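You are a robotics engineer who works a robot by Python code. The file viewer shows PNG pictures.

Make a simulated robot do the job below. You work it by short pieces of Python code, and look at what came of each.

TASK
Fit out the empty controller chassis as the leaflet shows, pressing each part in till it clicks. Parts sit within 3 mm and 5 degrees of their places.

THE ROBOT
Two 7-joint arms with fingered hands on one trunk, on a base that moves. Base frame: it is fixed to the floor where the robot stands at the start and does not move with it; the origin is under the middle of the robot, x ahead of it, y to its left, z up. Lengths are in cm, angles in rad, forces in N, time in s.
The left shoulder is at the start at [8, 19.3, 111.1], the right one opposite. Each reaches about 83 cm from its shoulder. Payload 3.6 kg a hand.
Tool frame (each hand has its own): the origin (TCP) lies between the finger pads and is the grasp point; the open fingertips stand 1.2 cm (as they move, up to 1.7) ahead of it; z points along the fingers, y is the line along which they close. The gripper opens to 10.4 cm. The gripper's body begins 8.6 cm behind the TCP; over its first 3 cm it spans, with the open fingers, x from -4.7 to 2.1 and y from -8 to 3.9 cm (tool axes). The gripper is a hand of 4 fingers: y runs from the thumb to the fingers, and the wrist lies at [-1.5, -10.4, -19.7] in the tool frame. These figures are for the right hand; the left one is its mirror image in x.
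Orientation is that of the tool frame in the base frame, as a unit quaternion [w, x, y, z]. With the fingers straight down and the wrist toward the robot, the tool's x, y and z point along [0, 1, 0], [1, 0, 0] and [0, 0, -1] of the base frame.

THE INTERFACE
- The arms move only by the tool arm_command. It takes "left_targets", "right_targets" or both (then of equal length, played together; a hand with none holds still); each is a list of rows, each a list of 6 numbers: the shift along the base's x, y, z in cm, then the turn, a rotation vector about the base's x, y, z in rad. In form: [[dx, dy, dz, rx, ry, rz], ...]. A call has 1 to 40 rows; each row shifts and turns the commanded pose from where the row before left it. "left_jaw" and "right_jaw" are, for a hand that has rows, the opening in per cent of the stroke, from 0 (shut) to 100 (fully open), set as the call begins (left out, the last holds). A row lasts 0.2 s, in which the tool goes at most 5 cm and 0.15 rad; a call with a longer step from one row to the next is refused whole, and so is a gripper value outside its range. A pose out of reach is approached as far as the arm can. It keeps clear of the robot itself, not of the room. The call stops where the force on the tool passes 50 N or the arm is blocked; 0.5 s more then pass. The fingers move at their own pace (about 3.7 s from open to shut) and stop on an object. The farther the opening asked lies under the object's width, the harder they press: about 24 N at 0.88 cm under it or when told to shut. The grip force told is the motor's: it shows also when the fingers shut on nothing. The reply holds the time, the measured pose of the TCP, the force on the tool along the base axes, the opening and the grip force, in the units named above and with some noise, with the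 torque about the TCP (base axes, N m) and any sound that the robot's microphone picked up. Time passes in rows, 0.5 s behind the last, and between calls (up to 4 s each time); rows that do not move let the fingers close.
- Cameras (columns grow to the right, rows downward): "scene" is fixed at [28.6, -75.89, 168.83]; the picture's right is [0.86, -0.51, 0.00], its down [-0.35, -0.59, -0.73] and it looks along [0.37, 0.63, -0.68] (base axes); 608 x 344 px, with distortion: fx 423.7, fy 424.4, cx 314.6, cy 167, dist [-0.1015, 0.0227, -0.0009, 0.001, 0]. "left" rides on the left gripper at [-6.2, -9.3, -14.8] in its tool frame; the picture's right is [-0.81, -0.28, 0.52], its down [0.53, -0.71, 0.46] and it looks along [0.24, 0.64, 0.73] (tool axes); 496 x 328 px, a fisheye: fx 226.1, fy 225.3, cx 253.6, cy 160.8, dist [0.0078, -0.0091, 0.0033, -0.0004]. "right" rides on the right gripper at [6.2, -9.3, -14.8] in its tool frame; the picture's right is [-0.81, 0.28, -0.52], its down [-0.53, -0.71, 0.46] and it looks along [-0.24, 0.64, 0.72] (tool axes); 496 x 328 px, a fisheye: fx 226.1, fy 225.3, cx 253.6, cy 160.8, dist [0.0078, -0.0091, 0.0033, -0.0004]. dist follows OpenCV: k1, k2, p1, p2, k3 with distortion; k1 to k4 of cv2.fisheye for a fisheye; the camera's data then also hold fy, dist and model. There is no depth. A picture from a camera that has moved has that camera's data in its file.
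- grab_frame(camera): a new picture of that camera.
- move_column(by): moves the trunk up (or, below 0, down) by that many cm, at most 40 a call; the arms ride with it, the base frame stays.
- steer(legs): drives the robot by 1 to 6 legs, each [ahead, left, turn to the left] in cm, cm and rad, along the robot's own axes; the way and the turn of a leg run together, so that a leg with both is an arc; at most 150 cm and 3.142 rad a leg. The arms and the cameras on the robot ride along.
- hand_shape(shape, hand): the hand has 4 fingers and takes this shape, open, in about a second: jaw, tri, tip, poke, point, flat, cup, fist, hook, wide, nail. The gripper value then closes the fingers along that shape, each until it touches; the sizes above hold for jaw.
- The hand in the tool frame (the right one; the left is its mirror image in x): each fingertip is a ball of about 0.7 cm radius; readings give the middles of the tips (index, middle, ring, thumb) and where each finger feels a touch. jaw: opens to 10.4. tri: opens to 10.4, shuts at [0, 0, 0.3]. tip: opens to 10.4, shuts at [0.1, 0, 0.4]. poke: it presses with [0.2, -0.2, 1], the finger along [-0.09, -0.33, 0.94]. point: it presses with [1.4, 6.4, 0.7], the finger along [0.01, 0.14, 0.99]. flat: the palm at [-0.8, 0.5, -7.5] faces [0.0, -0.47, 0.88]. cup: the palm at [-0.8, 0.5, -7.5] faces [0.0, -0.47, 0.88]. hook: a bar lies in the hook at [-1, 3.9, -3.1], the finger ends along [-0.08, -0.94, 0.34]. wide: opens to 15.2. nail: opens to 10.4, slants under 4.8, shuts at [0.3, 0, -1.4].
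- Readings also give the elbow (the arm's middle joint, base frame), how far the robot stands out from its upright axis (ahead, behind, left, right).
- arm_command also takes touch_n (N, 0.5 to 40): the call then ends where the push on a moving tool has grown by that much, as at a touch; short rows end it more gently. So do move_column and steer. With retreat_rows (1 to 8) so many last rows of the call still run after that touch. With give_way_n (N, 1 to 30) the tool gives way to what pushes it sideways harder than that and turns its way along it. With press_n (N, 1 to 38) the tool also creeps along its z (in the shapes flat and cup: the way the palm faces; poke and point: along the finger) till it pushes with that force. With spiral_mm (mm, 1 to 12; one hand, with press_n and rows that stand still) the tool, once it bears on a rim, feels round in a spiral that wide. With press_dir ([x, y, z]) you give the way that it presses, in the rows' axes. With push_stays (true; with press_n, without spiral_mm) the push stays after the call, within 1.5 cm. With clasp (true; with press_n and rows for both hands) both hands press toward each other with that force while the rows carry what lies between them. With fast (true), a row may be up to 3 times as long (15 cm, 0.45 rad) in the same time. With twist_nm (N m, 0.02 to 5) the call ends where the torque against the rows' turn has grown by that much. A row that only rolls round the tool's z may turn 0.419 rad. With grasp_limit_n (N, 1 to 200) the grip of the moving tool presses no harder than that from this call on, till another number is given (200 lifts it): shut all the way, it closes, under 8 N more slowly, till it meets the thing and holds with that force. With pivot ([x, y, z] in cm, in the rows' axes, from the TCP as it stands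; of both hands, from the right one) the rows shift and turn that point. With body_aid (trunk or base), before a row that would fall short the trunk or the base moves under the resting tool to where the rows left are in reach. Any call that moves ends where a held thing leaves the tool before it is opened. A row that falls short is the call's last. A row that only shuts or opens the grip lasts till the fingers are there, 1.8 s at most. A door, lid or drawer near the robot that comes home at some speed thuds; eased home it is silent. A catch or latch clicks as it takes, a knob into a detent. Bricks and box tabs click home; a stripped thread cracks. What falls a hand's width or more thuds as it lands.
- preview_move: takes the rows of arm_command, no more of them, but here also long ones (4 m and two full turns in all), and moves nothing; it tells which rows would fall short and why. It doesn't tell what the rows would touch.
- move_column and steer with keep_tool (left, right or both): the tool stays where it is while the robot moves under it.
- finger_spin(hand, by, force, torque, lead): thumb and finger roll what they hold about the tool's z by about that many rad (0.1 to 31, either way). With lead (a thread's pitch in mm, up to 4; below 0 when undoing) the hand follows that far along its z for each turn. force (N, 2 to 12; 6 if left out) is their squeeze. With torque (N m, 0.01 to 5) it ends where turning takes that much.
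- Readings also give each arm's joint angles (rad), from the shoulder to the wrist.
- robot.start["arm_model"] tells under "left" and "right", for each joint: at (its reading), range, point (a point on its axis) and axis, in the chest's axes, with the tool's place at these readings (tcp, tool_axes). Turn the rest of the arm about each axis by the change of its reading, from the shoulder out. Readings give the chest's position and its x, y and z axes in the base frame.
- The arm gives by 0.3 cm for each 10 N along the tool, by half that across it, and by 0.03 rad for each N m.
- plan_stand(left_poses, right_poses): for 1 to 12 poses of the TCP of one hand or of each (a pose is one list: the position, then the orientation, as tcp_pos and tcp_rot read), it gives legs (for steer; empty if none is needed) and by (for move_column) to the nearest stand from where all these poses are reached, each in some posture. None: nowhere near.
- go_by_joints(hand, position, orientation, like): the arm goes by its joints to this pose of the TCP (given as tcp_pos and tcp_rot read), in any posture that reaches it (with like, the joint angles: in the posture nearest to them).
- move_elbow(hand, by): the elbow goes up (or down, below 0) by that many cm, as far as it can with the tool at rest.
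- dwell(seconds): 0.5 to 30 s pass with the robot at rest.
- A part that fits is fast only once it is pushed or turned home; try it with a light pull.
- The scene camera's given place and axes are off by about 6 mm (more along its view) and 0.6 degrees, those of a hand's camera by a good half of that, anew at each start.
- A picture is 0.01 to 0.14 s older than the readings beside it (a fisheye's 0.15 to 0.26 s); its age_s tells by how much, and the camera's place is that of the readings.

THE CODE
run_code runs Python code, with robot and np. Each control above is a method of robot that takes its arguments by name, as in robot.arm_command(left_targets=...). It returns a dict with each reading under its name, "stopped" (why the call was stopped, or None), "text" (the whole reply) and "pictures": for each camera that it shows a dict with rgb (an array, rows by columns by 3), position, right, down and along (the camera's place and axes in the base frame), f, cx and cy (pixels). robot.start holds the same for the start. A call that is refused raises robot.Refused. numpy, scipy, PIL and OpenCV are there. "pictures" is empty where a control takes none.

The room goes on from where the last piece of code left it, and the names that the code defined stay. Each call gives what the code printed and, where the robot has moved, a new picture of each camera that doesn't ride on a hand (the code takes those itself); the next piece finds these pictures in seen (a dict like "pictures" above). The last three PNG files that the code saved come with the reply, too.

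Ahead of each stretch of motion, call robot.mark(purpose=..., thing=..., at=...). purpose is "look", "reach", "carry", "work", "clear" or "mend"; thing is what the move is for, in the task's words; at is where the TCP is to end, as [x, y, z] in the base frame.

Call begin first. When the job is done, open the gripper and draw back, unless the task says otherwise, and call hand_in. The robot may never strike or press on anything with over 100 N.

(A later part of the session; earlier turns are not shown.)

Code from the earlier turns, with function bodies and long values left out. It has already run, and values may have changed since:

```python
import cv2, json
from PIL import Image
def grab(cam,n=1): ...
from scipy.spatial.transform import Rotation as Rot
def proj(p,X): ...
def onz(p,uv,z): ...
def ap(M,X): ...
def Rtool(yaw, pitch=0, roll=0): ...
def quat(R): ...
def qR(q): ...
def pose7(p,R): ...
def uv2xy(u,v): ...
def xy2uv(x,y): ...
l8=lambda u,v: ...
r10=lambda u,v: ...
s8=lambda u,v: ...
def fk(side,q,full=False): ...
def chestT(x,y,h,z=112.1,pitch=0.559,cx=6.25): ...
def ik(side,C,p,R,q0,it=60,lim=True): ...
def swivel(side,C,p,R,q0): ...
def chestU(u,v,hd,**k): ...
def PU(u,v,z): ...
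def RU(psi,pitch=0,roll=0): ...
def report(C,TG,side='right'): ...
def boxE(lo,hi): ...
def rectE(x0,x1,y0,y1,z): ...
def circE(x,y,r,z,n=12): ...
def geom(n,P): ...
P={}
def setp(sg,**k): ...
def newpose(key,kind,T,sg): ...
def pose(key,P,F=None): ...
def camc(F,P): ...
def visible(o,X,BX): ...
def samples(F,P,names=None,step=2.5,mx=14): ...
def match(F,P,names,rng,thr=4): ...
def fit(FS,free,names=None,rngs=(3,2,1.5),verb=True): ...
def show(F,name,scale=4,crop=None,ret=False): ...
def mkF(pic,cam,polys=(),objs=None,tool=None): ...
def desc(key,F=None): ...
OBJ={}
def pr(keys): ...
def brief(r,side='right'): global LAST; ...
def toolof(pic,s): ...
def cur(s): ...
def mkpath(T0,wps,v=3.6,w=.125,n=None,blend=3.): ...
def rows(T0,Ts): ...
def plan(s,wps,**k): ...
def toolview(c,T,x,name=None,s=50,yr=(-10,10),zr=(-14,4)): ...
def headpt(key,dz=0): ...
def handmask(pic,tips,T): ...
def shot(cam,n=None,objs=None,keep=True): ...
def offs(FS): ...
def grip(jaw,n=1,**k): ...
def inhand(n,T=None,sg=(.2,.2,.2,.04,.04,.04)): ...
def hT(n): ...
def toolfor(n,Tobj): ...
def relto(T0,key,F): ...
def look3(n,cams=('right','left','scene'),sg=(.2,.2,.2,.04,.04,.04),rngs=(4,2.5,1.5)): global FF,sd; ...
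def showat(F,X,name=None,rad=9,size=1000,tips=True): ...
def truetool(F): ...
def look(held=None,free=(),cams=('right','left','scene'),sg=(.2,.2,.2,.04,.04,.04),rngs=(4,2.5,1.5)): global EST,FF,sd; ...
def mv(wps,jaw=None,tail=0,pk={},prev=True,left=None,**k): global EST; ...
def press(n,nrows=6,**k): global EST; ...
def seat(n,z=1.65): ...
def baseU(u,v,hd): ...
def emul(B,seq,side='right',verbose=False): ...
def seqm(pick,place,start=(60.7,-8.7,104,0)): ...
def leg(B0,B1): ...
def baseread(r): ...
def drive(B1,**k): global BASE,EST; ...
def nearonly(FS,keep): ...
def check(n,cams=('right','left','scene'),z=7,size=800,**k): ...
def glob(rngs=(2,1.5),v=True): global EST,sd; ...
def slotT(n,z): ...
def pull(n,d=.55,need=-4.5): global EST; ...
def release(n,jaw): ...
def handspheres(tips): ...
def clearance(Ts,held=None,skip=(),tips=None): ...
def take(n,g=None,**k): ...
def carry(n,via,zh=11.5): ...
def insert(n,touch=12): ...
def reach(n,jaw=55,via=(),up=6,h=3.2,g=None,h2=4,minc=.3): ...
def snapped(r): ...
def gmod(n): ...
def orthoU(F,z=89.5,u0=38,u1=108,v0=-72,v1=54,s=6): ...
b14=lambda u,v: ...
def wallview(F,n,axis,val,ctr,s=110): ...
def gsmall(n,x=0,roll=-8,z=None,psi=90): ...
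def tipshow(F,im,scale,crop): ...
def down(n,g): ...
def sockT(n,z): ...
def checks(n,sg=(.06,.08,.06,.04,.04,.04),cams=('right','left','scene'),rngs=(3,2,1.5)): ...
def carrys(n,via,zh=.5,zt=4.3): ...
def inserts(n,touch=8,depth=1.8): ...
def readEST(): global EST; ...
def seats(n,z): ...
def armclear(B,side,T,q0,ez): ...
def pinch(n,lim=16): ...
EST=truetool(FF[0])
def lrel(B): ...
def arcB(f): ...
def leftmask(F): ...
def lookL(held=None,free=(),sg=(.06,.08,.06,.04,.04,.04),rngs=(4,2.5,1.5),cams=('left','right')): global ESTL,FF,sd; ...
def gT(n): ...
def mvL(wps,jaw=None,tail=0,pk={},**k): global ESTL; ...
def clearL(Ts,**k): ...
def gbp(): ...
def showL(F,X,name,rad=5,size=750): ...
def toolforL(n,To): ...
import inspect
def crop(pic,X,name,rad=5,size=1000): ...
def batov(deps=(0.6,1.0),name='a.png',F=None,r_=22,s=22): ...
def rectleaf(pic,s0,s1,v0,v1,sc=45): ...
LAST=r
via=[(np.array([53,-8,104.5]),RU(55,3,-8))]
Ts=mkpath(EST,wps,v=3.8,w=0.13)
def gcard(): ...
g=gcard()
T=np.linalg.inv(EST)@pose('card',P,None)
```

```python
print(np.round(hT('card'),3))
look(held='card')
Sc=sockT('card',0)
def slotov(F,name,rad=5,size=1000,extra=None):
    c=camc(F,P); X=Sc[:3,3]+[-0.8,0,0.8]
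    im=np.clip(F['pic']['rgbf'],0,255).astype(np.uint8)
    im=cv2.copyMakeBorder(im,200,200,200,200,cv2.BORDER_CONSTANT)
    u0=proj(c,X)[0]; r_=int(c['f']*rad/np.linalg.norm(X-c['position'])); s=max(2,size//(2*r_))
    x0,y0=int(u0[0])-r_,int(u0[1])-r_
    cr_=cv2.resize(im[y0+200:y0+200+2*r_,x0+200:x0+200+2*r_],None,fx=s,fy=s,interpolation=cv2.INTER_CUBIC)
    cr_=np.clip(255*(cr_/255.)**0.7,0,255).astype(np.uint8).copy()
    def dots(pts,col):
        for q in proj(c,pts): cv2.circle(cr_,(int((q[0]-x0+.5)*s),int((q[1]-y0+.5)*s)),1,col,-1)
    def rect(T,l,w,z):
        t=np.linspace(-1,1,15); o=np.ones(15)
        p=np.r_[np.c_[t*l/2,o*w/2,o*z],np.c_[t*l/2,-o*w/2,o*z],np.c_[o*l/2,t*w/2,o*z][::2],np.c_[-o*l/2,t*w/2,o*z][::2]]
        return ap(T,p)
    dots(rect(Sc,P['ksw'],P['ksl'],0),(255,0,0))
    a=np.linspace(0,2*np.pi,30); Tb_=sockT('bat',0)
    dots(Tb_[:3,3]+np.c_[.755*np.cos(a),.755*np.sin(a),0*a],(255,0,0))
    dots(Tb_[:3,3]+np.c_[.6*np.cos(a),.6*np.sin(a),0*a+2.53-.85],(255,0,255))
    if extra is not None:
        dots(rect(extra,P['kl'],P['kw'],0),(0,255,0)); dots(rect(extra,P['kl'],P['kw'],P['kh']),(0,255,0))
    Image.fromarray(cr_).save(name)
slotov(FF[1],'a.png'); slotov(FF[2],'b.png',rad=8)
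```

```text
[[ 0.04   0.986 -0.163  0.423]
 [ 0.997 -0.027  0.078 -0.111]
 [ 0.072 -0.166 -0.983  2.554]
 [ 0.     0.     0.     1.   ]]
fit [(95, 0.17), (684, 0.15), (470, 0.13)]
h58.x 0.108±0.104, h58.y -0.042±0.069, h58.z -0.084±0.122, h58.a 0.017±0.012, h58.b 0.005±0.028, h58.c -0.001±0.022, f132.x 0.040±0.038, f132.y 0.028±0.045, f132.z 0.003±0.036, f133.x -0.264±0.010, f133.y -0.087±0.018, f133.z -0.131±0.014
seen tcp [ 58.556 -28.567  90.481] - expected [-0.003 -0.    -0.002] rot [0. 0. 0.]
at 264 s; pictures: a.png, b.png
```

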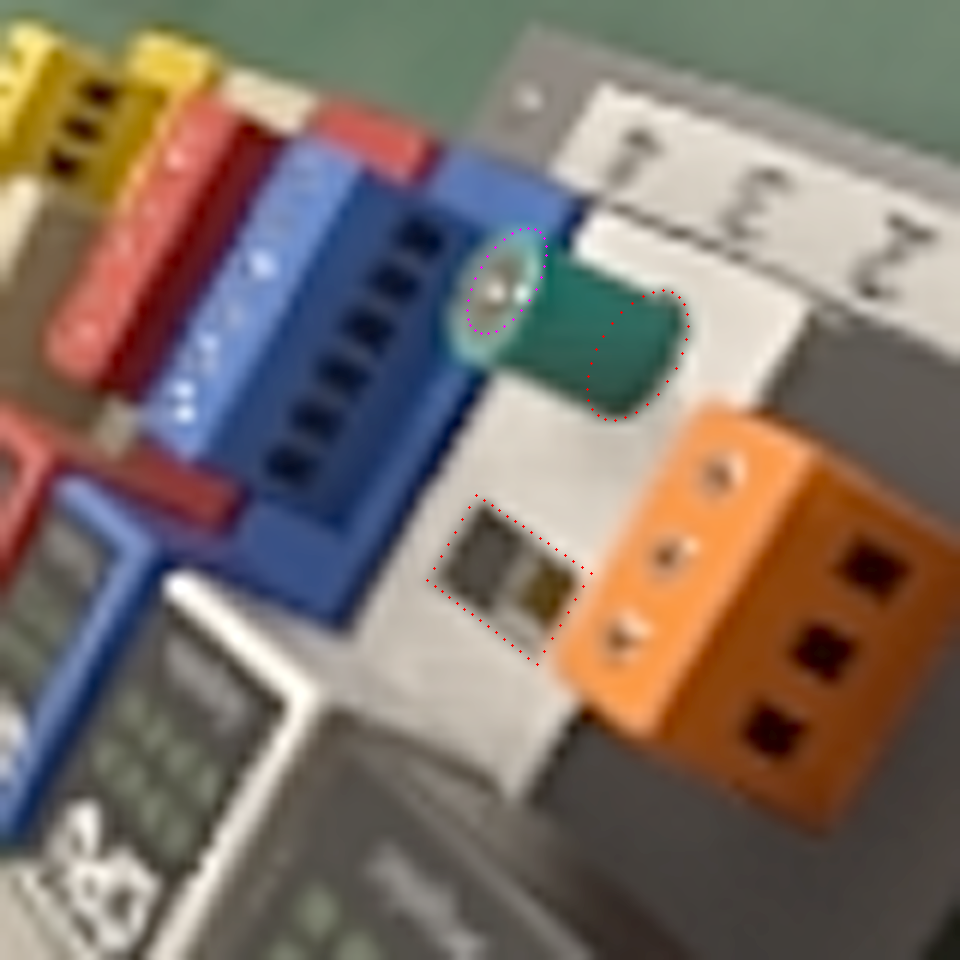

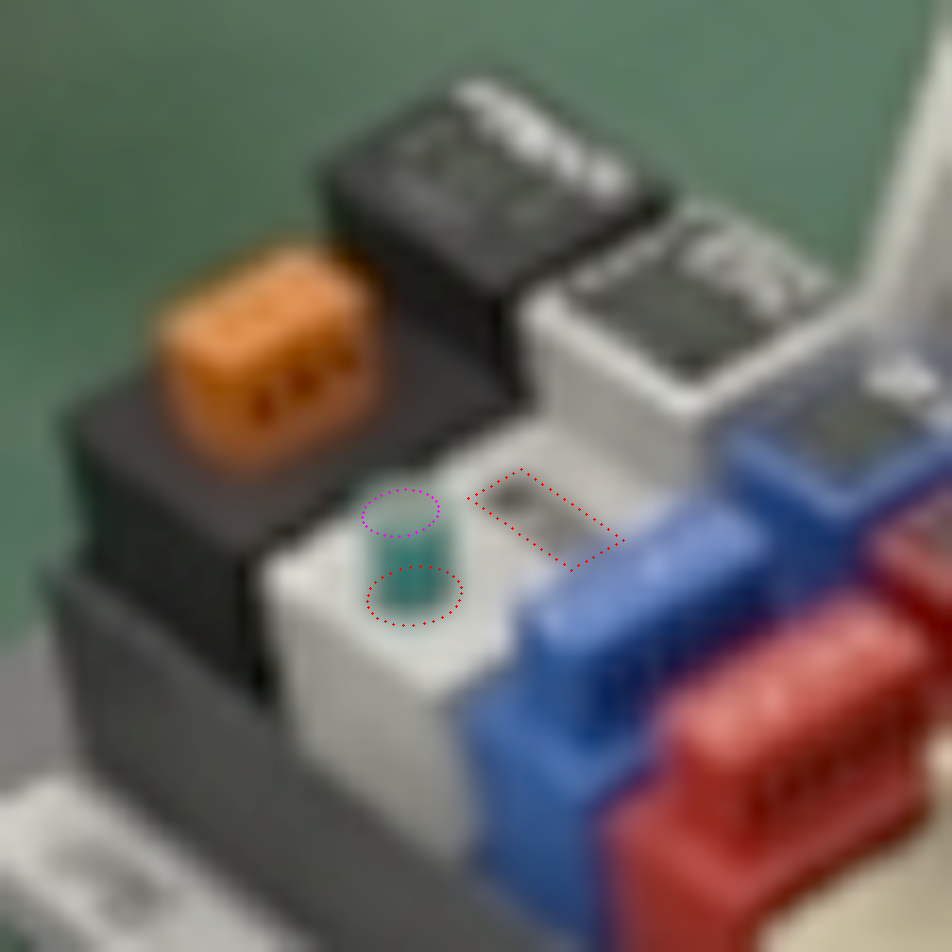

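```python
def planeview(F,O,ex,ez,xr,zr,sc=150,pic=None):
    c=camc(F,P); xs=np.arange(xr[0],xr[1],1/sc); zs=np.arange(zr[1],zr[0],-1/sc)
    Z_,X_=np.meshgrid(zs,xs,indexing='ij'); X=O+X_[...,None]*ex+Z_[...,None]*ez
    u=proj(c,X.reshape(-1,3)).reshape(*X_.shape,2).astype(np.float32)
    im=cv2.remap((pic or F['pic'])['rgbf'].astype(np.float32),u[...,0],u[...,1],cv2.INTER_CUBIC)
    return im,xs,zs
def batlean(F,name,pic=None):
    O=sockT('bat',0)[:3,3]; c=camc(F,P); d=O-c['position']; d[2]=0; d/=np.linalg.norm(d)
    ex=np.array([d[1],-d[0],0]); print('lateral dir (uv)',np.round(xy2uv(ex[:2]),2) if True else ex)
    im,xs,zs=planeview(F,O,ex,np.array([0,0,1.]),(-3,3),(-2,4),pic=pic)
    o=np.clip(255*(np.clip(im,0,255)/255)**.8,0,255).astype(np.uint8).copy()
    for x in (-.7,0,.7):
        for z in np.arange(-1,3,.1): cv2.circle(o,(int((x+3)*150),int((4-z)*150)),1,(255,0,0),-1)
    for z in (0,1.68): 
        for x in np.arange(-1,1,.1): cv2.circle(o,(int((x+3)*150),int((4-z)*150)),1,(255,255,0),-1)
    Image.fromarray(o).save(name); return im,xs,zs
PL=grab('left',8); PS=grab('scene',8)
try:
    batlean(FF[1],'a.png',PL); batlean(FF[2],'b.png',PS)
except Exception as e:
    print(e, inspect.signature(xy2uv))
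```

```text
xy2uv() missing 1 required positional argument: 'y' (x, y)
at 264 s; pictures: none, as the robot has not moved
```

```python
def batlean(F,name,pic=None):
    O=sockT('bat',0)[:3,3]; c=camc(F,P); d=O-c['position']; print('elev',np.degrees(np.arctan2(-d[2],np.hypot(d[0],d[1])))); d[2]=0; d/=np.linalg.norm(d)
    ex=np.array([d[1],-d[0],0]); print('lateral dir (uv)',np.round(xy2uv(ex[0],ex[1]),2))
    im,xs,zs=planeview(F,O,ex,np.array([0,0,1.]),(-3,3),(-2,4),pic=pic)
    o=np.clip(255*(np.clip(im,0,255)/255)**.8,0,255).astype(np.uint8).copy()
    for x in (-.7,0,.7):
        for z in np.arange(-1,3,.1): cv2.circle(o,(int((x+3)*150),int((4-z)*150)),1,(255,0,0),-1)
    for z in (0,1.68): 
        for x in np.arange(-1,1,.1): cv2.circle(o,(int((x+3)*150),int((4-z)*150)),1,(255,255,0),-1)
    Image.fromarray(o).save(name); return im,xs,zs
A=batlean(FF[1],'a.png',PL); B_=batlean(FF[2],'b.png',PS)
```

```text
elev 31.01431269080687
lateral dir (uv) [-1.    0.01]
elev 37.805935987089995
lateral dir (uv) [ 0.86 -0.51]
at 264 s; pictures: a.png, b.png
```

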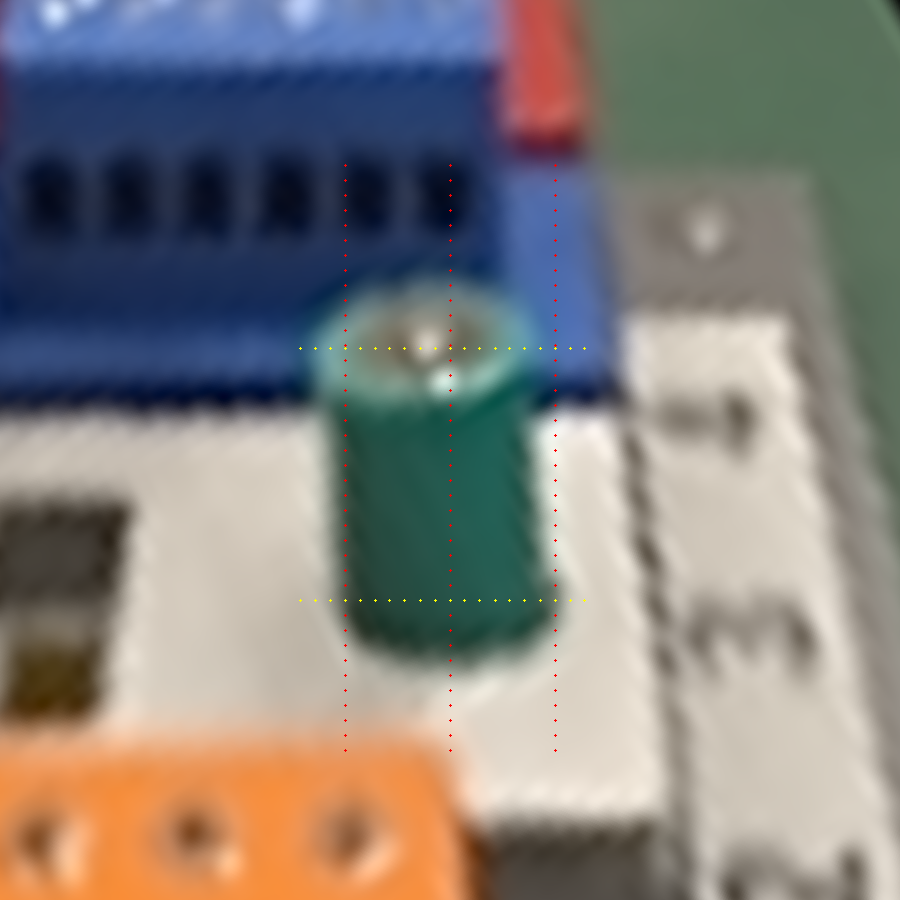

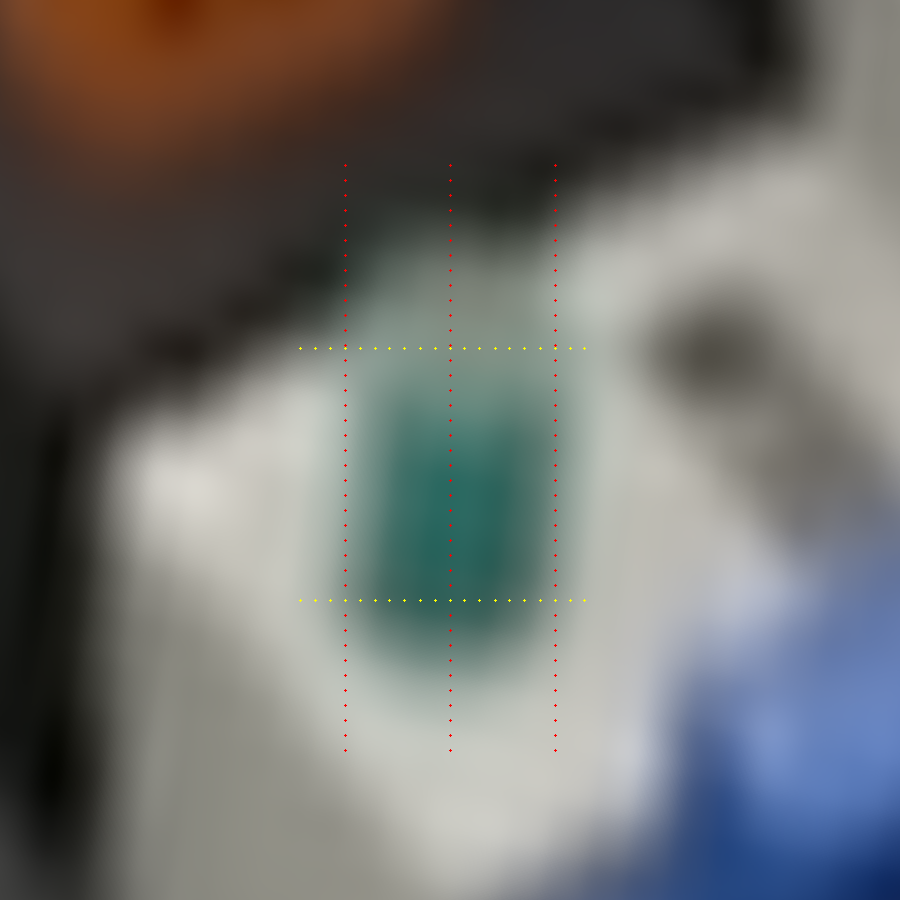

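```python
def edgelean(A,z0=0.3,z1=1.15):
    im,xs,zs=A; ch=im[...,0]
    out=[]
    for i,z in enumerate(zs):
        if z0<z<z1 and i%4==0:
            row=ch[i]; inner=np.median(row[(abs(xs+.05)<.35)]); res=[]
            for sg in (-1,1):
                m=(sg*xs>1.05)&(sg*xs<1.12) if sg>0 else (xs<-1.15)&(xs>-1.4)
                outer=np.max(row[(sg*xs>.5)&(sg*xs<1.2)])
                th=(inner+outer)/2; j=np.argmin(abs(xs+.05))
                while row[j]<th: j+=sg
                res.append(xs[j]-sg*(row[j]-th)/(row[j]-row[j-sg])/150)
            out.append((z,*res))
    o=np.array(out); f=[np.polyfit(o[:,0],o[:,k],1) for k in (1,2)]
    print('slopes deg',[round(float(np.degrees(a[0])),1) for a in f],'x at z0',[round(float(a[1]),3) for a in f],'mid at .75',np.mean([np.polyval(a,.75) for a in f]).round(3))
edgelean(A); edgelean(B_,0.1,1.2)
for k in ['cpuS','psS','blueS','redS','beiS','yelS','opS','bpS','rpS','ypS','ch']: print(k,end=' '); print(desc(pose(k,P,None)) if False else np.round(np.degrees(Rot.from_matrix(pose('ch',P,None)[:3,:3].T@pose(k,P,None)[:3,:3]).as_rotvec()),1))
```

```text
slopes deg [-2.5, -4.7] x at z0 [-0.768, 0.649] mid at .75 -0.106
slopes deg [3.2, 7.2] x at z0 [-0.67, 0.633] mid at .75 0.05
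cpuS [ 0.3 -0.6  0.6]
psS [-0.2  0.3  0.4]
blueS [ 0.1 -0.2  0.5]
redS [ 0.3 -0.8  0.3]
beiS [ 0.1  0.  -0.1]
yelS [ 0.  -0.4 -0.2]
opS [0.4 0.2 0.7]
bpS [-1.5 -0.6 -0.2]
rpS [ 0.2 -0.4 -0.2]
ypS [-0.   0.1  0.2]
ch [0. 0. 0.]
at 264 s; pictures: none, as the robot has not moved
```

```python
via=[(EST[:3,3]+[0,0,3.5],None),(np.array([55.5,-13,103.0]),RU(48,3,-8))]
carrys('card',via,zh=0.5,zt=4.3)
print(LAST['right_fingertips'])
Th=EST@hT('card')
slotov(FF[0],'a.png',extra=Th); slotov(FF[1],'b.png',extra=Th)
```

```text
{'cpu': (0.5, 17, 'held'), 'bp': (1.1, 17, 20), 'blue': (1.4, 17, 20), 'ps': (1.6, 17, 'held'), 'bat': (1.7, 16, 'held')}
t 268.7 stopped: None | pos [55.03, 14.69, 99.23] F [0.7, 0.0, -0.6] Tq [-0.02, -0.01, 0.03] open 2.2 grip 18.2 elbow [35.02, -16.06, 109.96] q [2.025, 0.929, -1.215, 1.873, 2.124, -1.312, -1.065]
   > left_mean force: [0.11, -0.09, -0.09]
   > right_mean force: [-0.1, -0.22, -0.74]
   > right_touch: [[-0.01, 1.35, 0.38], -, -, [0.01, -1.19, 0.21]]
   > right joints allow a turn about the tool's z of: [3.665, -2.443]
   rows 20 read [55.007 14.683 99.256] err [-0.042 -0.131  0.072] rot err [ 0.003  0.001 -0.001]
fit [(648, 0.17), (487, 0.2), (241, 0.14)]
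h59.x -0.012±0.045, h59.y -0.073±0.037, h59.z 0.014±0.045, h59.a -0.014±0.013, h59.b -0.004±0.026, h59.c -0.008±0.023, f134.x 0.049±0.006, f134.y 0.132±0.008, f134.z -0.198±0.014, f135.x -0.212±0.017, f135.y -0.036±0.024, f135.z -0.088±0.021
seen tcp [55.032 14.808 99.084] - expected [-0.017 -0.006 -0.1  ] rot [ 0.003  0.001 -0.001]
rel xyz [-0.006 -0.056  0.415] rpy [-0.778 -0.403 -0.501]
[[0.09, 1.75, 0.35], [-0.87, -0.2, -5.87], [-2.65, -0.42, -6.56], [0.03, -1.73, 0.2]]
at 269 s; pictures: scene, scene.png, a.png, b.png
```

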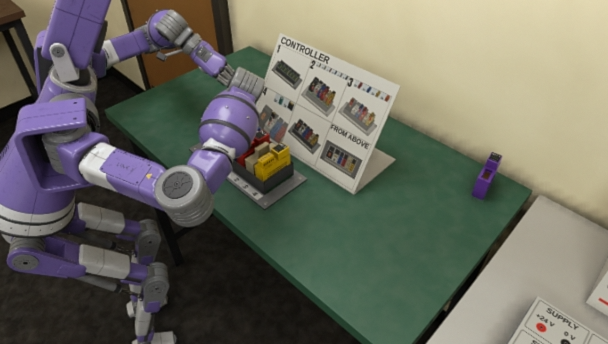

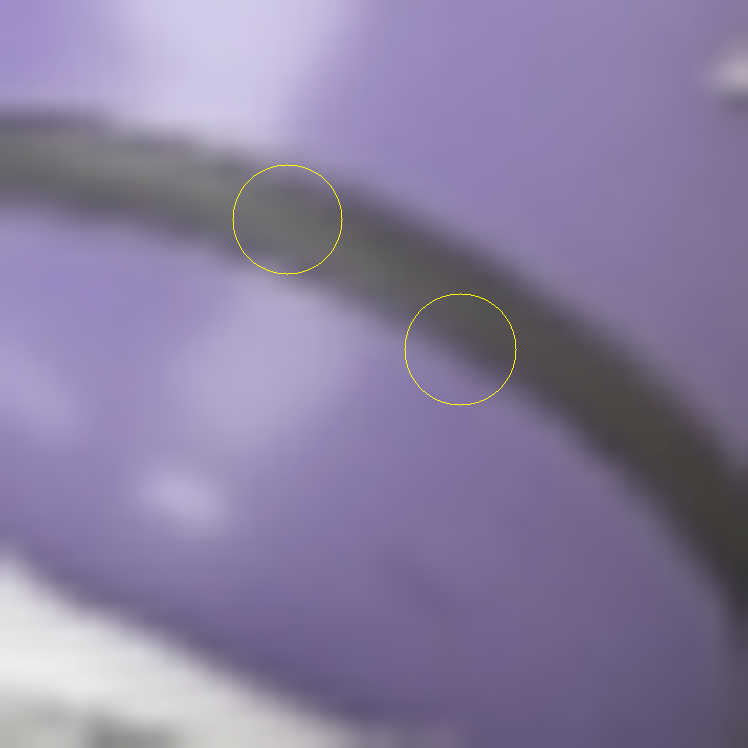

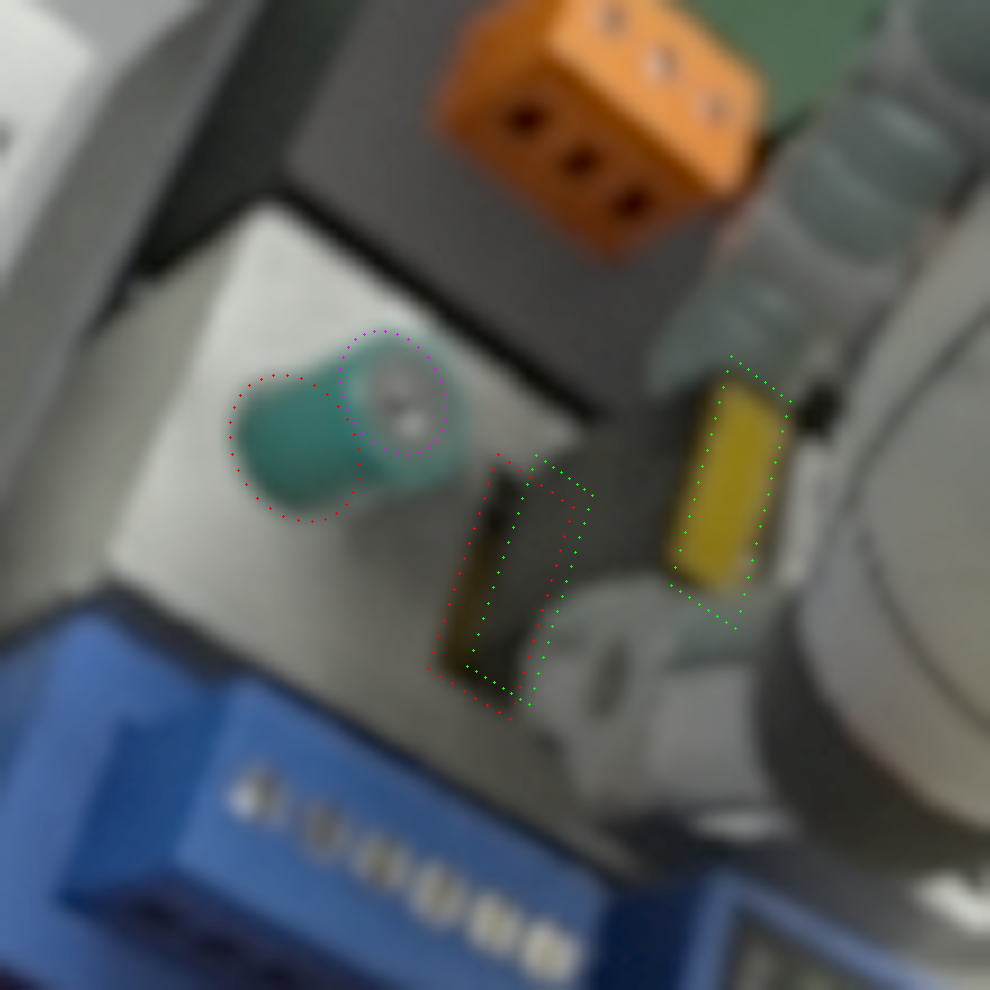

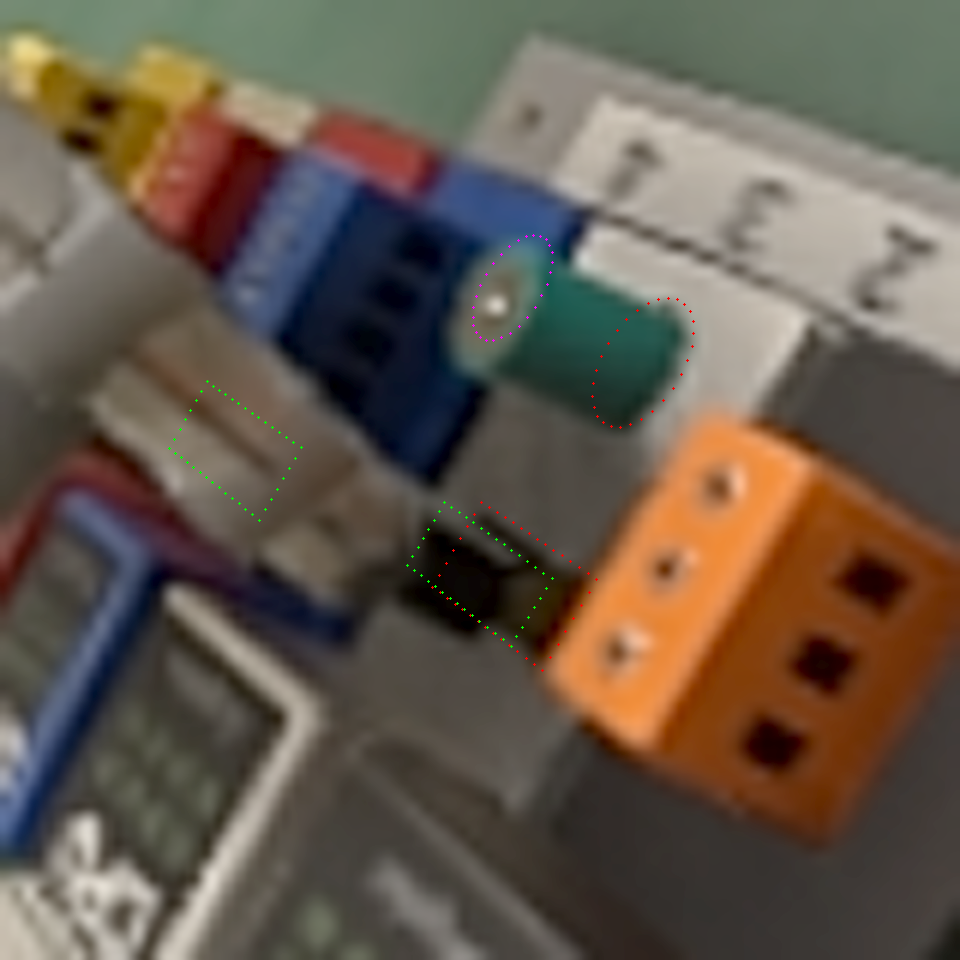

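```python
PL=grab('left',8); PR=grab('right',8)
def cardend(F,pic,name,gam=.55):
    O=ap(Sc,np.array([1.3,0,0])); ex=Sc[:3,1]   # +y of slot = -u
    im,xs,zs=planeview(F,O,ex,np.array([0,0,1.]),(-2.5,4),(-1.5,4.5),pic=pic)
    o=np.clip(290*(np.clip(im,0,255)/255)**gam,0,255).astype(np.uint8).copy()
    c=camc(F,P)
    def toplane(X):
        d=X-c['position']; n=Sc[:3,0]; t=((O-c['position'])@n)/(d@n); Q=c['position']+d*t[:,None]-O
        return np.c_[(Q@ex+2.5)*150,(4.5-Q[:,2])*150]
    t=np.linspace(-1,1,15); o1=np.ones(15)
    def rect(T,l,w,z): return ap(T,np.r_[np.c_[t*l/2,o1*w/2,o1*z],np.c_[t*l/2,-o1*w/2,o1*z],np.c_[o1*l/2,t*w/2,o1*z],np.c_[-o1*l/2,t*w/2,o1*z]])
    for q in toplane(rect(Sc,P['ksw'],P['ksl'],0)): cv2.circle(o,(int(q[0]),int(q[1])),1,(255,0,0),-1)
    Th=EST@hT('card')
    for sgn in (-1,1):
        for q in toplane(ap(Th,np.c_[o1*P['kl']/2,o1*sgn*P['kw']/2,(t+1)*1.5])): cv2.circle(o,(int(q[0]),int(q[1])),1,(0,255,0),-1)
    for q in toplane(rect(Th,P['kl'],P['kw'],0)): cv2.circle(o,(int(q[0]),int(q[1])),1,(0,255,0),-1)
    Image.fromarray(o).save(name)
cardend(FF[1],PL,'a.png')
F0=dict(FF[0]); F0['pic']=dict(FF[0]['pic']); F0['pic']['rgbf']=np.clip(PR['rgbf']*1.8,0,255)
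slotov(F0,'b.png',rad=4)
```

```text
at 269 s; pictures: a.png, b.png
```

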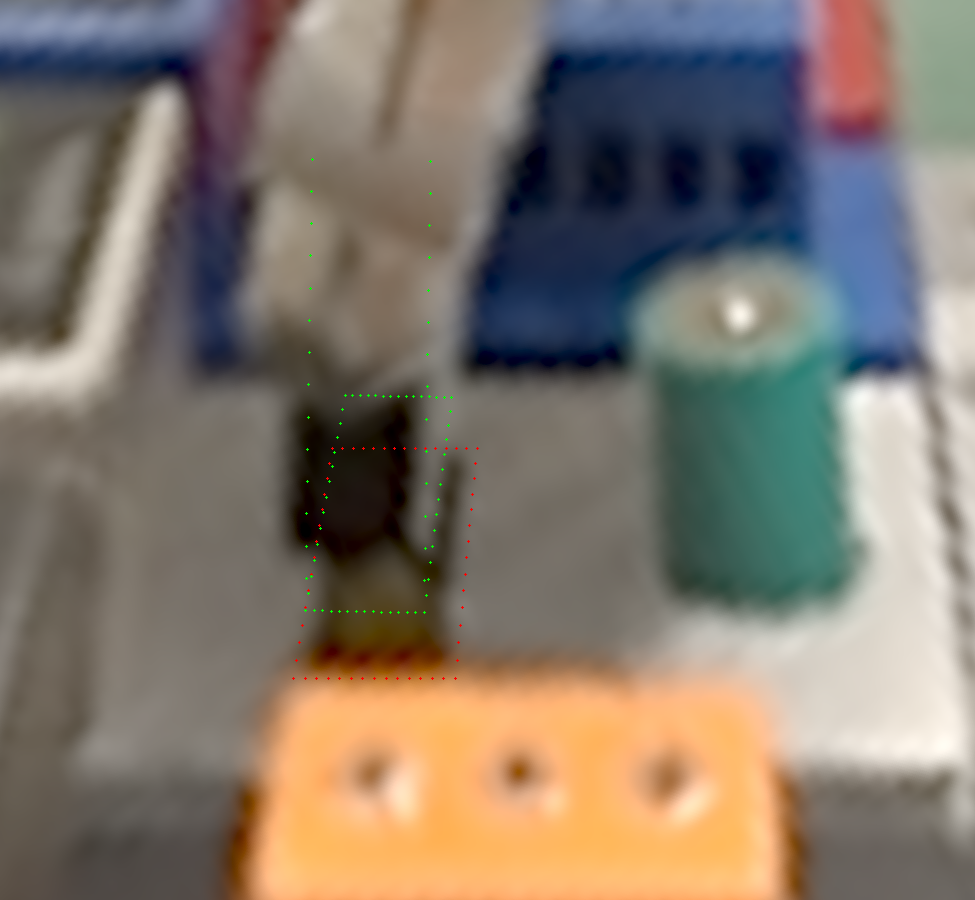

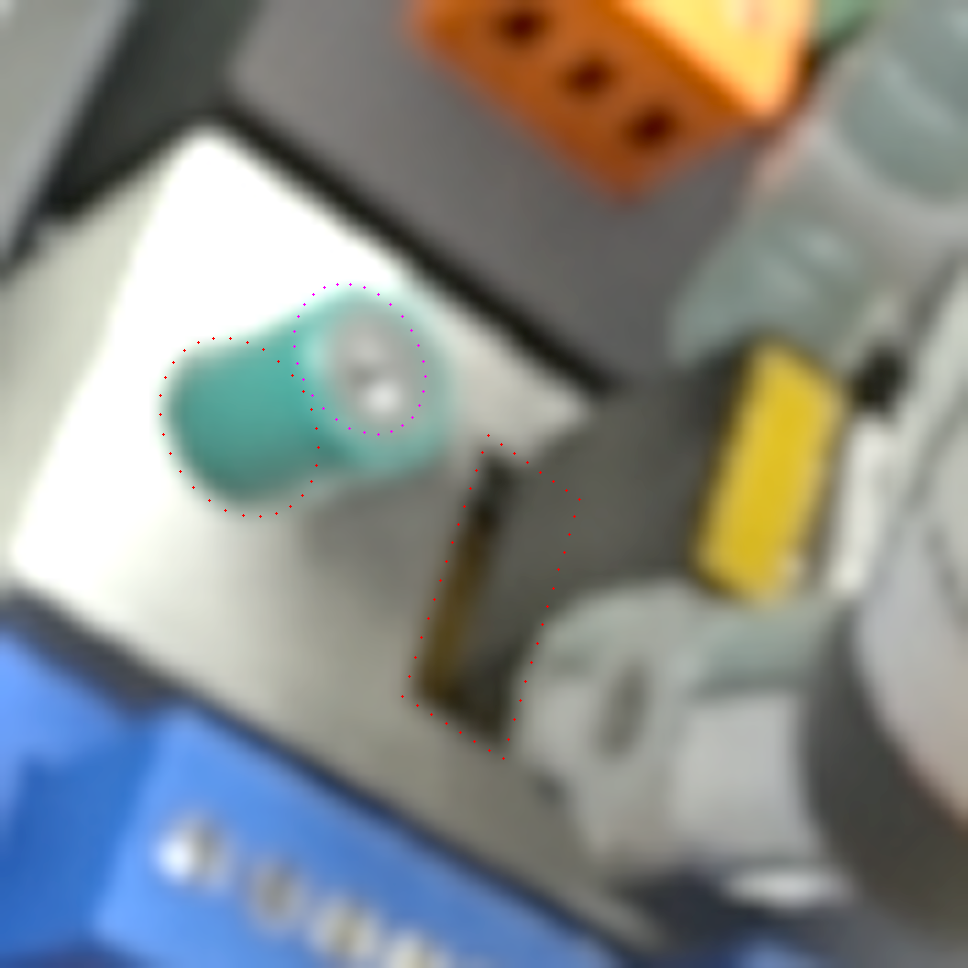

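```python
Ti=np.linalg.inv(Sc)@EST
for i in (0,3): print('tip',np.round(ap(Ti,np.array(LAST['right_fingertips'][i])),2),'touch',np.round(ap(Ti,np.array(LAST['right_touch'][i])),2))
print(np.round(Ti@hT('card'),3))
# yellow label centre and axis, seen from the right camera
c=camc(FF[0],P); im=PR['rgbf']; yl=(im[...,0]+im[...,1])/2-im[...,2]
u0=proj(c,ap(EST@hT('card'),np.array([0,0,3.0])))[0]
ys,xs=np.mgrid[int(u0[1])-25:int(u0[1])+25,int(u0[0])-14:int(u0[0])+14]
w=yl[ys,xs]; m=(w>0.6*w.max())&(im[ys,xs,1]>0.75*im[ys,xs,0])
uv_=np.c_[xs[m],ys[m]].astype(float)
for zt_ in (3.3,3.45,3.6):
    Q=np.array([onz(c,q,Sc[2,3]+zt_) for q in uv_]).reshape(-1,3); Q=ap(np.linalg.inv(Sc),Q)
    ev,evec=np.linalg.eigh(np.cov(Q[:,:2].T)); print(zt_,Q.mean(0).round(2),np.sqrt(12*ev).round(2),np.degrees(np.arctan(evec[1,1]/evec[0,1])).round(1))
```

```text
tip [1.56 0.09 2.86] touch [ 1.16 -0.01  2.82]
tip [-1.92  0.15  2.72] touch [-1.38  0.11  2.76]
[[ 1.     0.009 -0.007 -0.006]
 [-0.009  1.     0.014 -0.056]
 [ 0.007 -0.014  1.     0.415]
 [ 0.     0.     0.     1.   ]]
3.3 [ 0.04 -0.06  3.3 ] [0.68 1.97] -5.5
3.45 [-0.08  0.05  3.45] [0.68 1.95] -5.5
3.6 [-0.21  0.17  3.6 ] [0.67 1.92] -5.5
at 269 s; pictures: none, as the robot has not moved
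```

```python
def raw(pic,F,X,rad,name,gain=2.5,gam=.7,interp=cv2.INTER_LANCZOS4):
    c=camc(F,P); u0=proj(c,X)[0]; r_=int(c['f']*rad/np.linalg.norm(X-c['position'])); s=1000//(2*r_)
    x0,y0=int(u0[0])-r_,int(u0[1])-r_
    im=pic['rgbf'][max(0,y0):y0+2*r_,x0:x0+2*r_].astype(np.float32)
    im=cv2.resize(im,None,fx=s,fy=s,interpolation=interp)
    Image.fromarray(np.clip(255*np.clip(im*gain/255,0,1)**gam,0,255).astype(np.uint8)).save(name); return x0,y0,s
print(raw(PL,FF[1],ap(Sc,np.array([1,0,1.2])),3.2,'a.png',gain=1.8))
print(raw(PR,FF[0],ap(Sc,np.array([0,0,1.2])),2.6,'b.png',gain=3.5,gam=1))
```

```text
(265, 26, 19)
(210, 176, 17)
at 269 s; pictures: a.png, b.png
```

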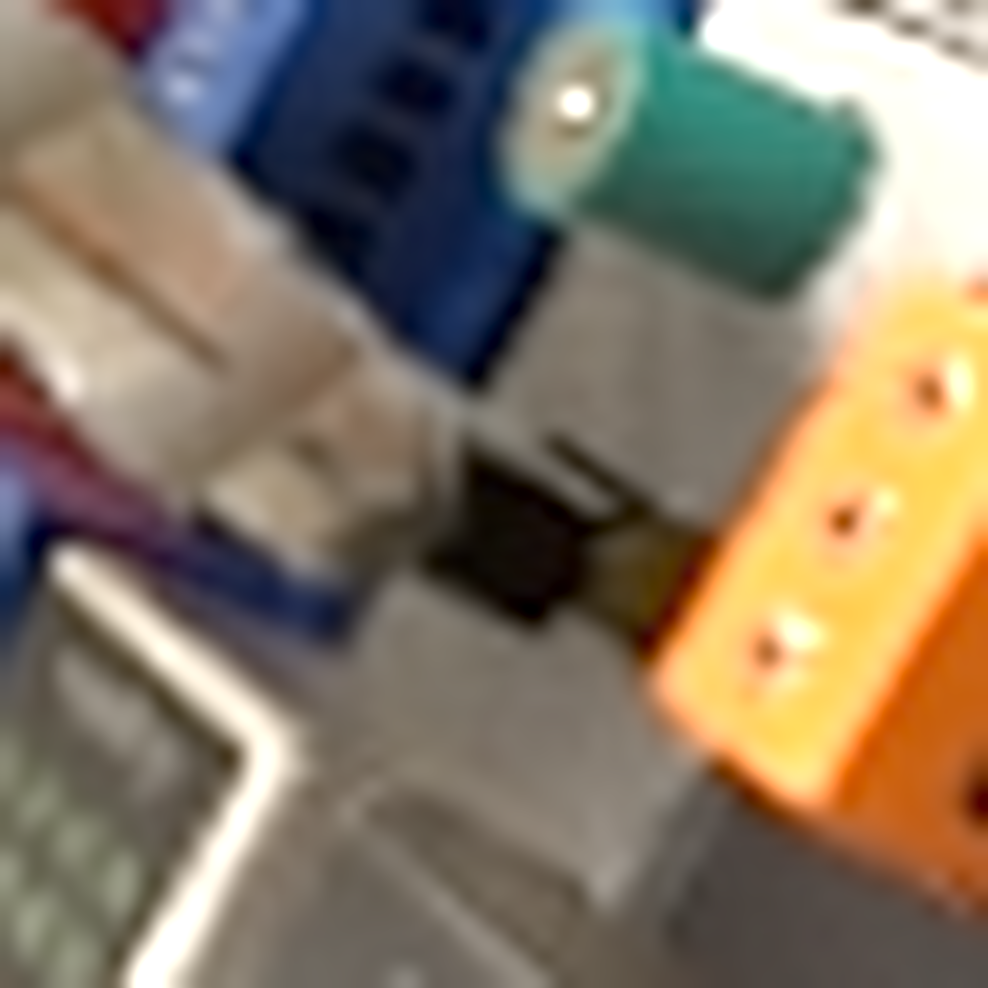

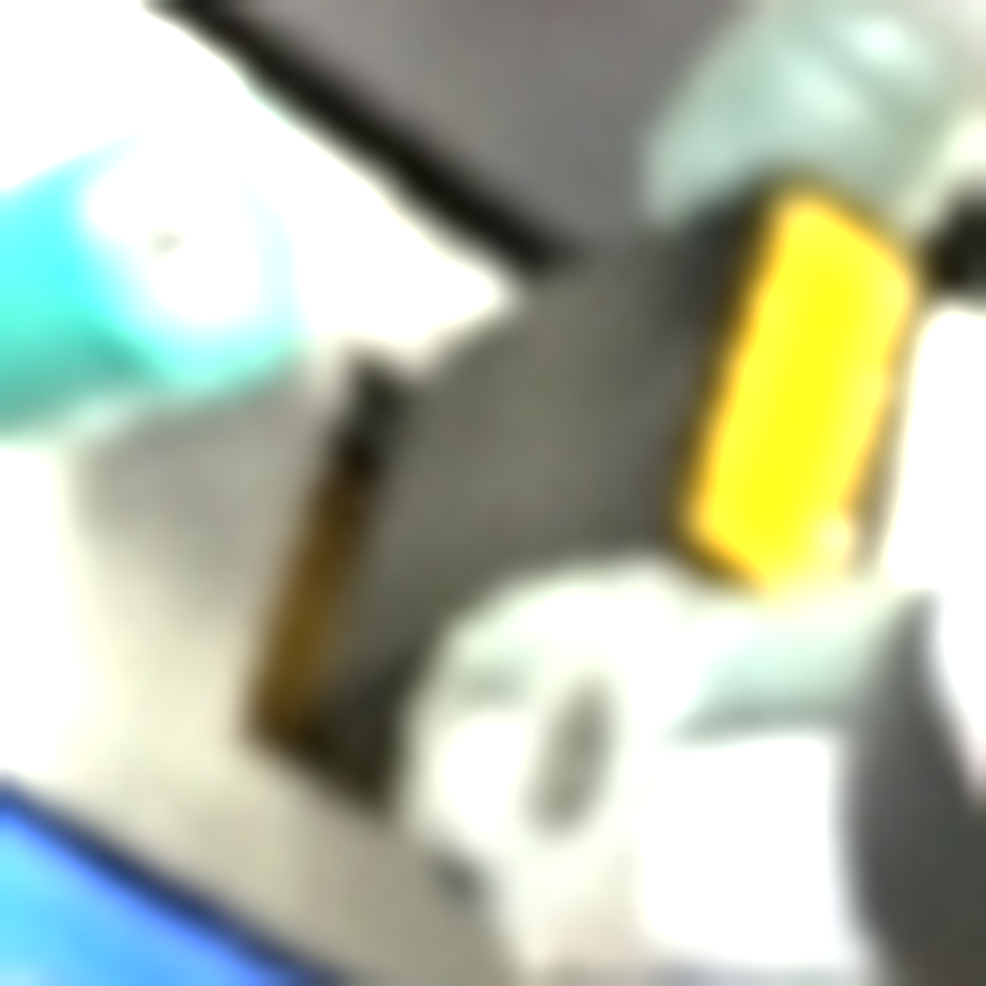

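```python
cR=camc(FF[0],P); cL=camc(FF[1],P); Si=np.linalg.inv(Sc)
def px(o,q): return np.array([o[0]+q[0]/o[2]-.5,o[1]+q[1]/o[2]-.5])
def rayS(c,u):
    p=ap(Si,np.array(onz(c,u,Sc[2,3])).reshape(3)); o=ap(Si,np.array(c['position'])); d=(o-p)/(o-p)[2]; return p,d
oL=(265,26,19); oR=(210,176,17)
for nm,c,o,q in [('R +v bottom front',cR,oR,(412,385)),('R -v bottom front',cR,oR,(308,705)),('L bottom front',cL,oL,(598,522)),('L bottom back',cL,oL,(540,630)),('R slot +v front',cR,oR,(365,345)),('R slot -v front',cR,oR,(240,735)),('L slot -v front',cL,oL,(552,430)),('R +v top front',cR,oR,(780,160)),('R -v top front',cR,oR,(668,548))]:
    p,d=rayS(c,px(o,q)); print(nm,p.round(2),'per z',d.round(2),'| z=.4',(p+.4*d).round(2),'z=.6',(p+.6*d).round(2),'z=3.4',(p+3.4*d).round(2))
```

```text
R +v bottom front [1.23 0.14 0.  ] per z [-0.75  0.58  1.  ] | z=.4 [0.93 0.37 0.4 ] z=.6 [0.78 0.48 0.6 ] z=3.4 [-1.33  2.1   3.4 ]
R -v bottom front [-0.92  0.16  0.  ] per z [-0.62  0.58  1.  ] | z=.4 [-1.17  0.39  0.4 ] z=.6 [-1.29  0.5   0.6 ] z=3.4 [-3.02  2.12  3.4 ]
L bottom front [-0.16  0.11  0.  ] per z [1.67 0.12 1.  ] | z=.4 [0.5  0.16 0.4 ] z=.6 [0.84 0.18 0.6 ] z=3.4 [5.52 0.53 3.4 ]
L bottom back [-0.11 -0.71  0.  ] per z [1.67 0.18 1.  ] | z=.4 [ 0.55 -0.64  0.4 ] z=.6 [ 0.89 -0.6   0.6 ] z=3.4 [ 5.56 -0.1   3.4 ]
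R slot +v front [1.28 0.5  0.  ] per z [-0.76  0.55  1.  ] | z=.4 [0.97 0.72 0.4 ] z=.6 [0.82 0.84 0.6 ] z=3.4 [-1.29  2.39  3.4 ]
R slot -v front [-1.31  0.49  0.  ] per z [-0.59  0.56  1.  ] | z=.4 [-1.54  0.71  0.4 ] z=.6 [-1.66  0.82  0.6 ] z=3.4 [-3.32  2.38  3.4 ]
L slot -v front [-1.27  0.44  0.  ] per z [1.75 0.1  1.  ] | z=.4 [-0.57  0.49  0.4 ] z=.6 [-0.22  0.51  0.6 ] z=3.4 [4.68 0.79 3.4 ]
R +v top front [ 4.37 -1.93  0.  ] per z [-0.95  0.71  1.  ] | z=.4 [ 3.99 -1.65  0.4 ] z=.6 [ 3.8  -1.51  0.6 ] z=3.4 [1.13 0.48 3.4 ]
R -v top front [ 1.32 -1.84  0.  ] per z [-0.76  0.7   1.  ] | z=.4 [ 1.01 -1.56  0.4 ] z=.6 [ 0.86 -1.42  0.6 ] z=3.4 [-1.26  0.55  3.4 ]
at 269 s; pictures: none, as the robot has not moved
```

```python
Trel=np.eye(4); Trel[:3,:3]=Rot.from_rotvec(np.radians([-4.5,0,-1.5])).as_matrix(); Trel[:3,3]=[-0.12,-0.19,0.72]
HC=np.linalg.inv(EST)@Sc@Trel   # card in tool
def cardtool(z,dx=0,dy=0):
    T=np.eye(4); T[:3,3]=[dx,dy,z]; G=Sc@T@np.linalg.inv(HC); return (G[:3,3],G[:3,:3])
g=cardtool(0.2); print(g[0]-EST[:3,3])
robot.mark(purpose='carry',thing='memory card',at=list(map(float,cardtool(-0.9)[0])))
mv([g],pk=dict(v=0.25,w=0.035,blend=0.1),tail=2,touch_n=4)
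look(cams=('right','left'))
PL=grab('left',8); PR=grab('right',8)
print(np.round(np.linalg.inv(Sc)@EST@HC,3))
def cardend(F,pic,name,gam=.55):
    O=ap(Sc,np.array([1.2,0,0])); ex=Sc[:3,1]
    im,xs,zs=planeview(F,O,ex,np.array([0,0,1.]),(-2.5,4),(-1.5,4.5),pic=pic)
    o=np.clip(290*(np.clip(im,0,255)/255)**gam,0,255).astype(np.uint8).copy(); c=camc(F,P)
    def toplane(X):
        d=X-c['position']; n=Sc[:3,0]; t=((O-c['position'])@n)/(d@n); Q=c['position']+d*t[:,None]-O
        return np.c_[(Q@ex+2.5)*150,(4.5-Q[:,2])*150]
    t=np.linspace(-1,1,15); o1=np.ones(15)
    def rect(T,l,w,z): return ap(T,np.r_[np.c_[t*l/2,o1*w/2,o1*z],np.c_[t*l/2,-o1*w/2,o1*z],np.c_[o1*l/2,t*w/2,o1*z],np.c_[-o1*l/2,t*w/2,o1*z]])
    for q in toplane(rect(Sc,2.54,0.94,0)): cv2.circle(o,(int(q[0]),int(q[1])),1,(255,0,0),-1)
    Th=EST@HC
    for sgn in (-1,1):
        for q in toplane(ap(Th,np.c_[o1*1.2,o1*sgn*.4,(t+1)*1.5])): cv2.circle(o,(int(q[0]),int(q[1])),1,(0,255,0),-1)
    for q in toplane(rect(Th,2.4,.8,0)): cv2.circle(o,(int(q[0]),int(q[1])),1,(0,255,0),-1)
    Image.fromarray(o).save(name); return im,xs,zs
cardend(FF[1],PL,'a.png')
print(raw(PR,FF[0],ap(Sc,np.array([0,0,1.2])),2.6,'b.png',gain=2.5,gam=1))
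```

```text
[-0.035  0.109 -0.504]
t 270.3 stopped: None | pos [55.1, 14.83, 98.78] F [-0.3, 0.5, 0.3] Tq [-0.01, 0.03, 0.02] open 2.2 grip 18.5 elbow [36.38, -14.52, 109.5] q [2.03, 0.876, -1.23, 1.801, 2.154, -1.386, -1.066]
   > left_mean force: [0.31, 0.04, 0.24]
   > right_mean force: [0.15, 0.04, 0.02]
   > right_touch: [[-0.03, 1.42, 0.31], -, -, [-0.03, -1.2, 0.26]]
   > right joints allow a turn about the tool's z of: [3.491, -2.269]
   rows 7 read [55.052 14.844 98.778] err [ 0.054 -0.074  0.198] rot err [-0.001 -0.001  0.005]
fit [(625, 0.18), (500, 0.14)]
f136.x -0.017±0.005, f136.y 0.016±0.007, f136.z -0.153±0.013, f137.x -0.281±0.011, f137.y -0.100±0.020, f137.z -0.130±0.018
seen tcp [54.987 14.873 98.623] - expected [-0.011 -0.044  0.043] rot [-0.001 -0.001  0.005]
[[ 1.    -0.005  0.001 -0.042]
 [ 0.005  1.     0.001  0.021]
 [-0.001 -0.001  1.     0.243]
 [ 0.     0.     0.     1.   ]]
(215, 176, 17)
at 270 s; pictures: scene, a.png, b.png
```

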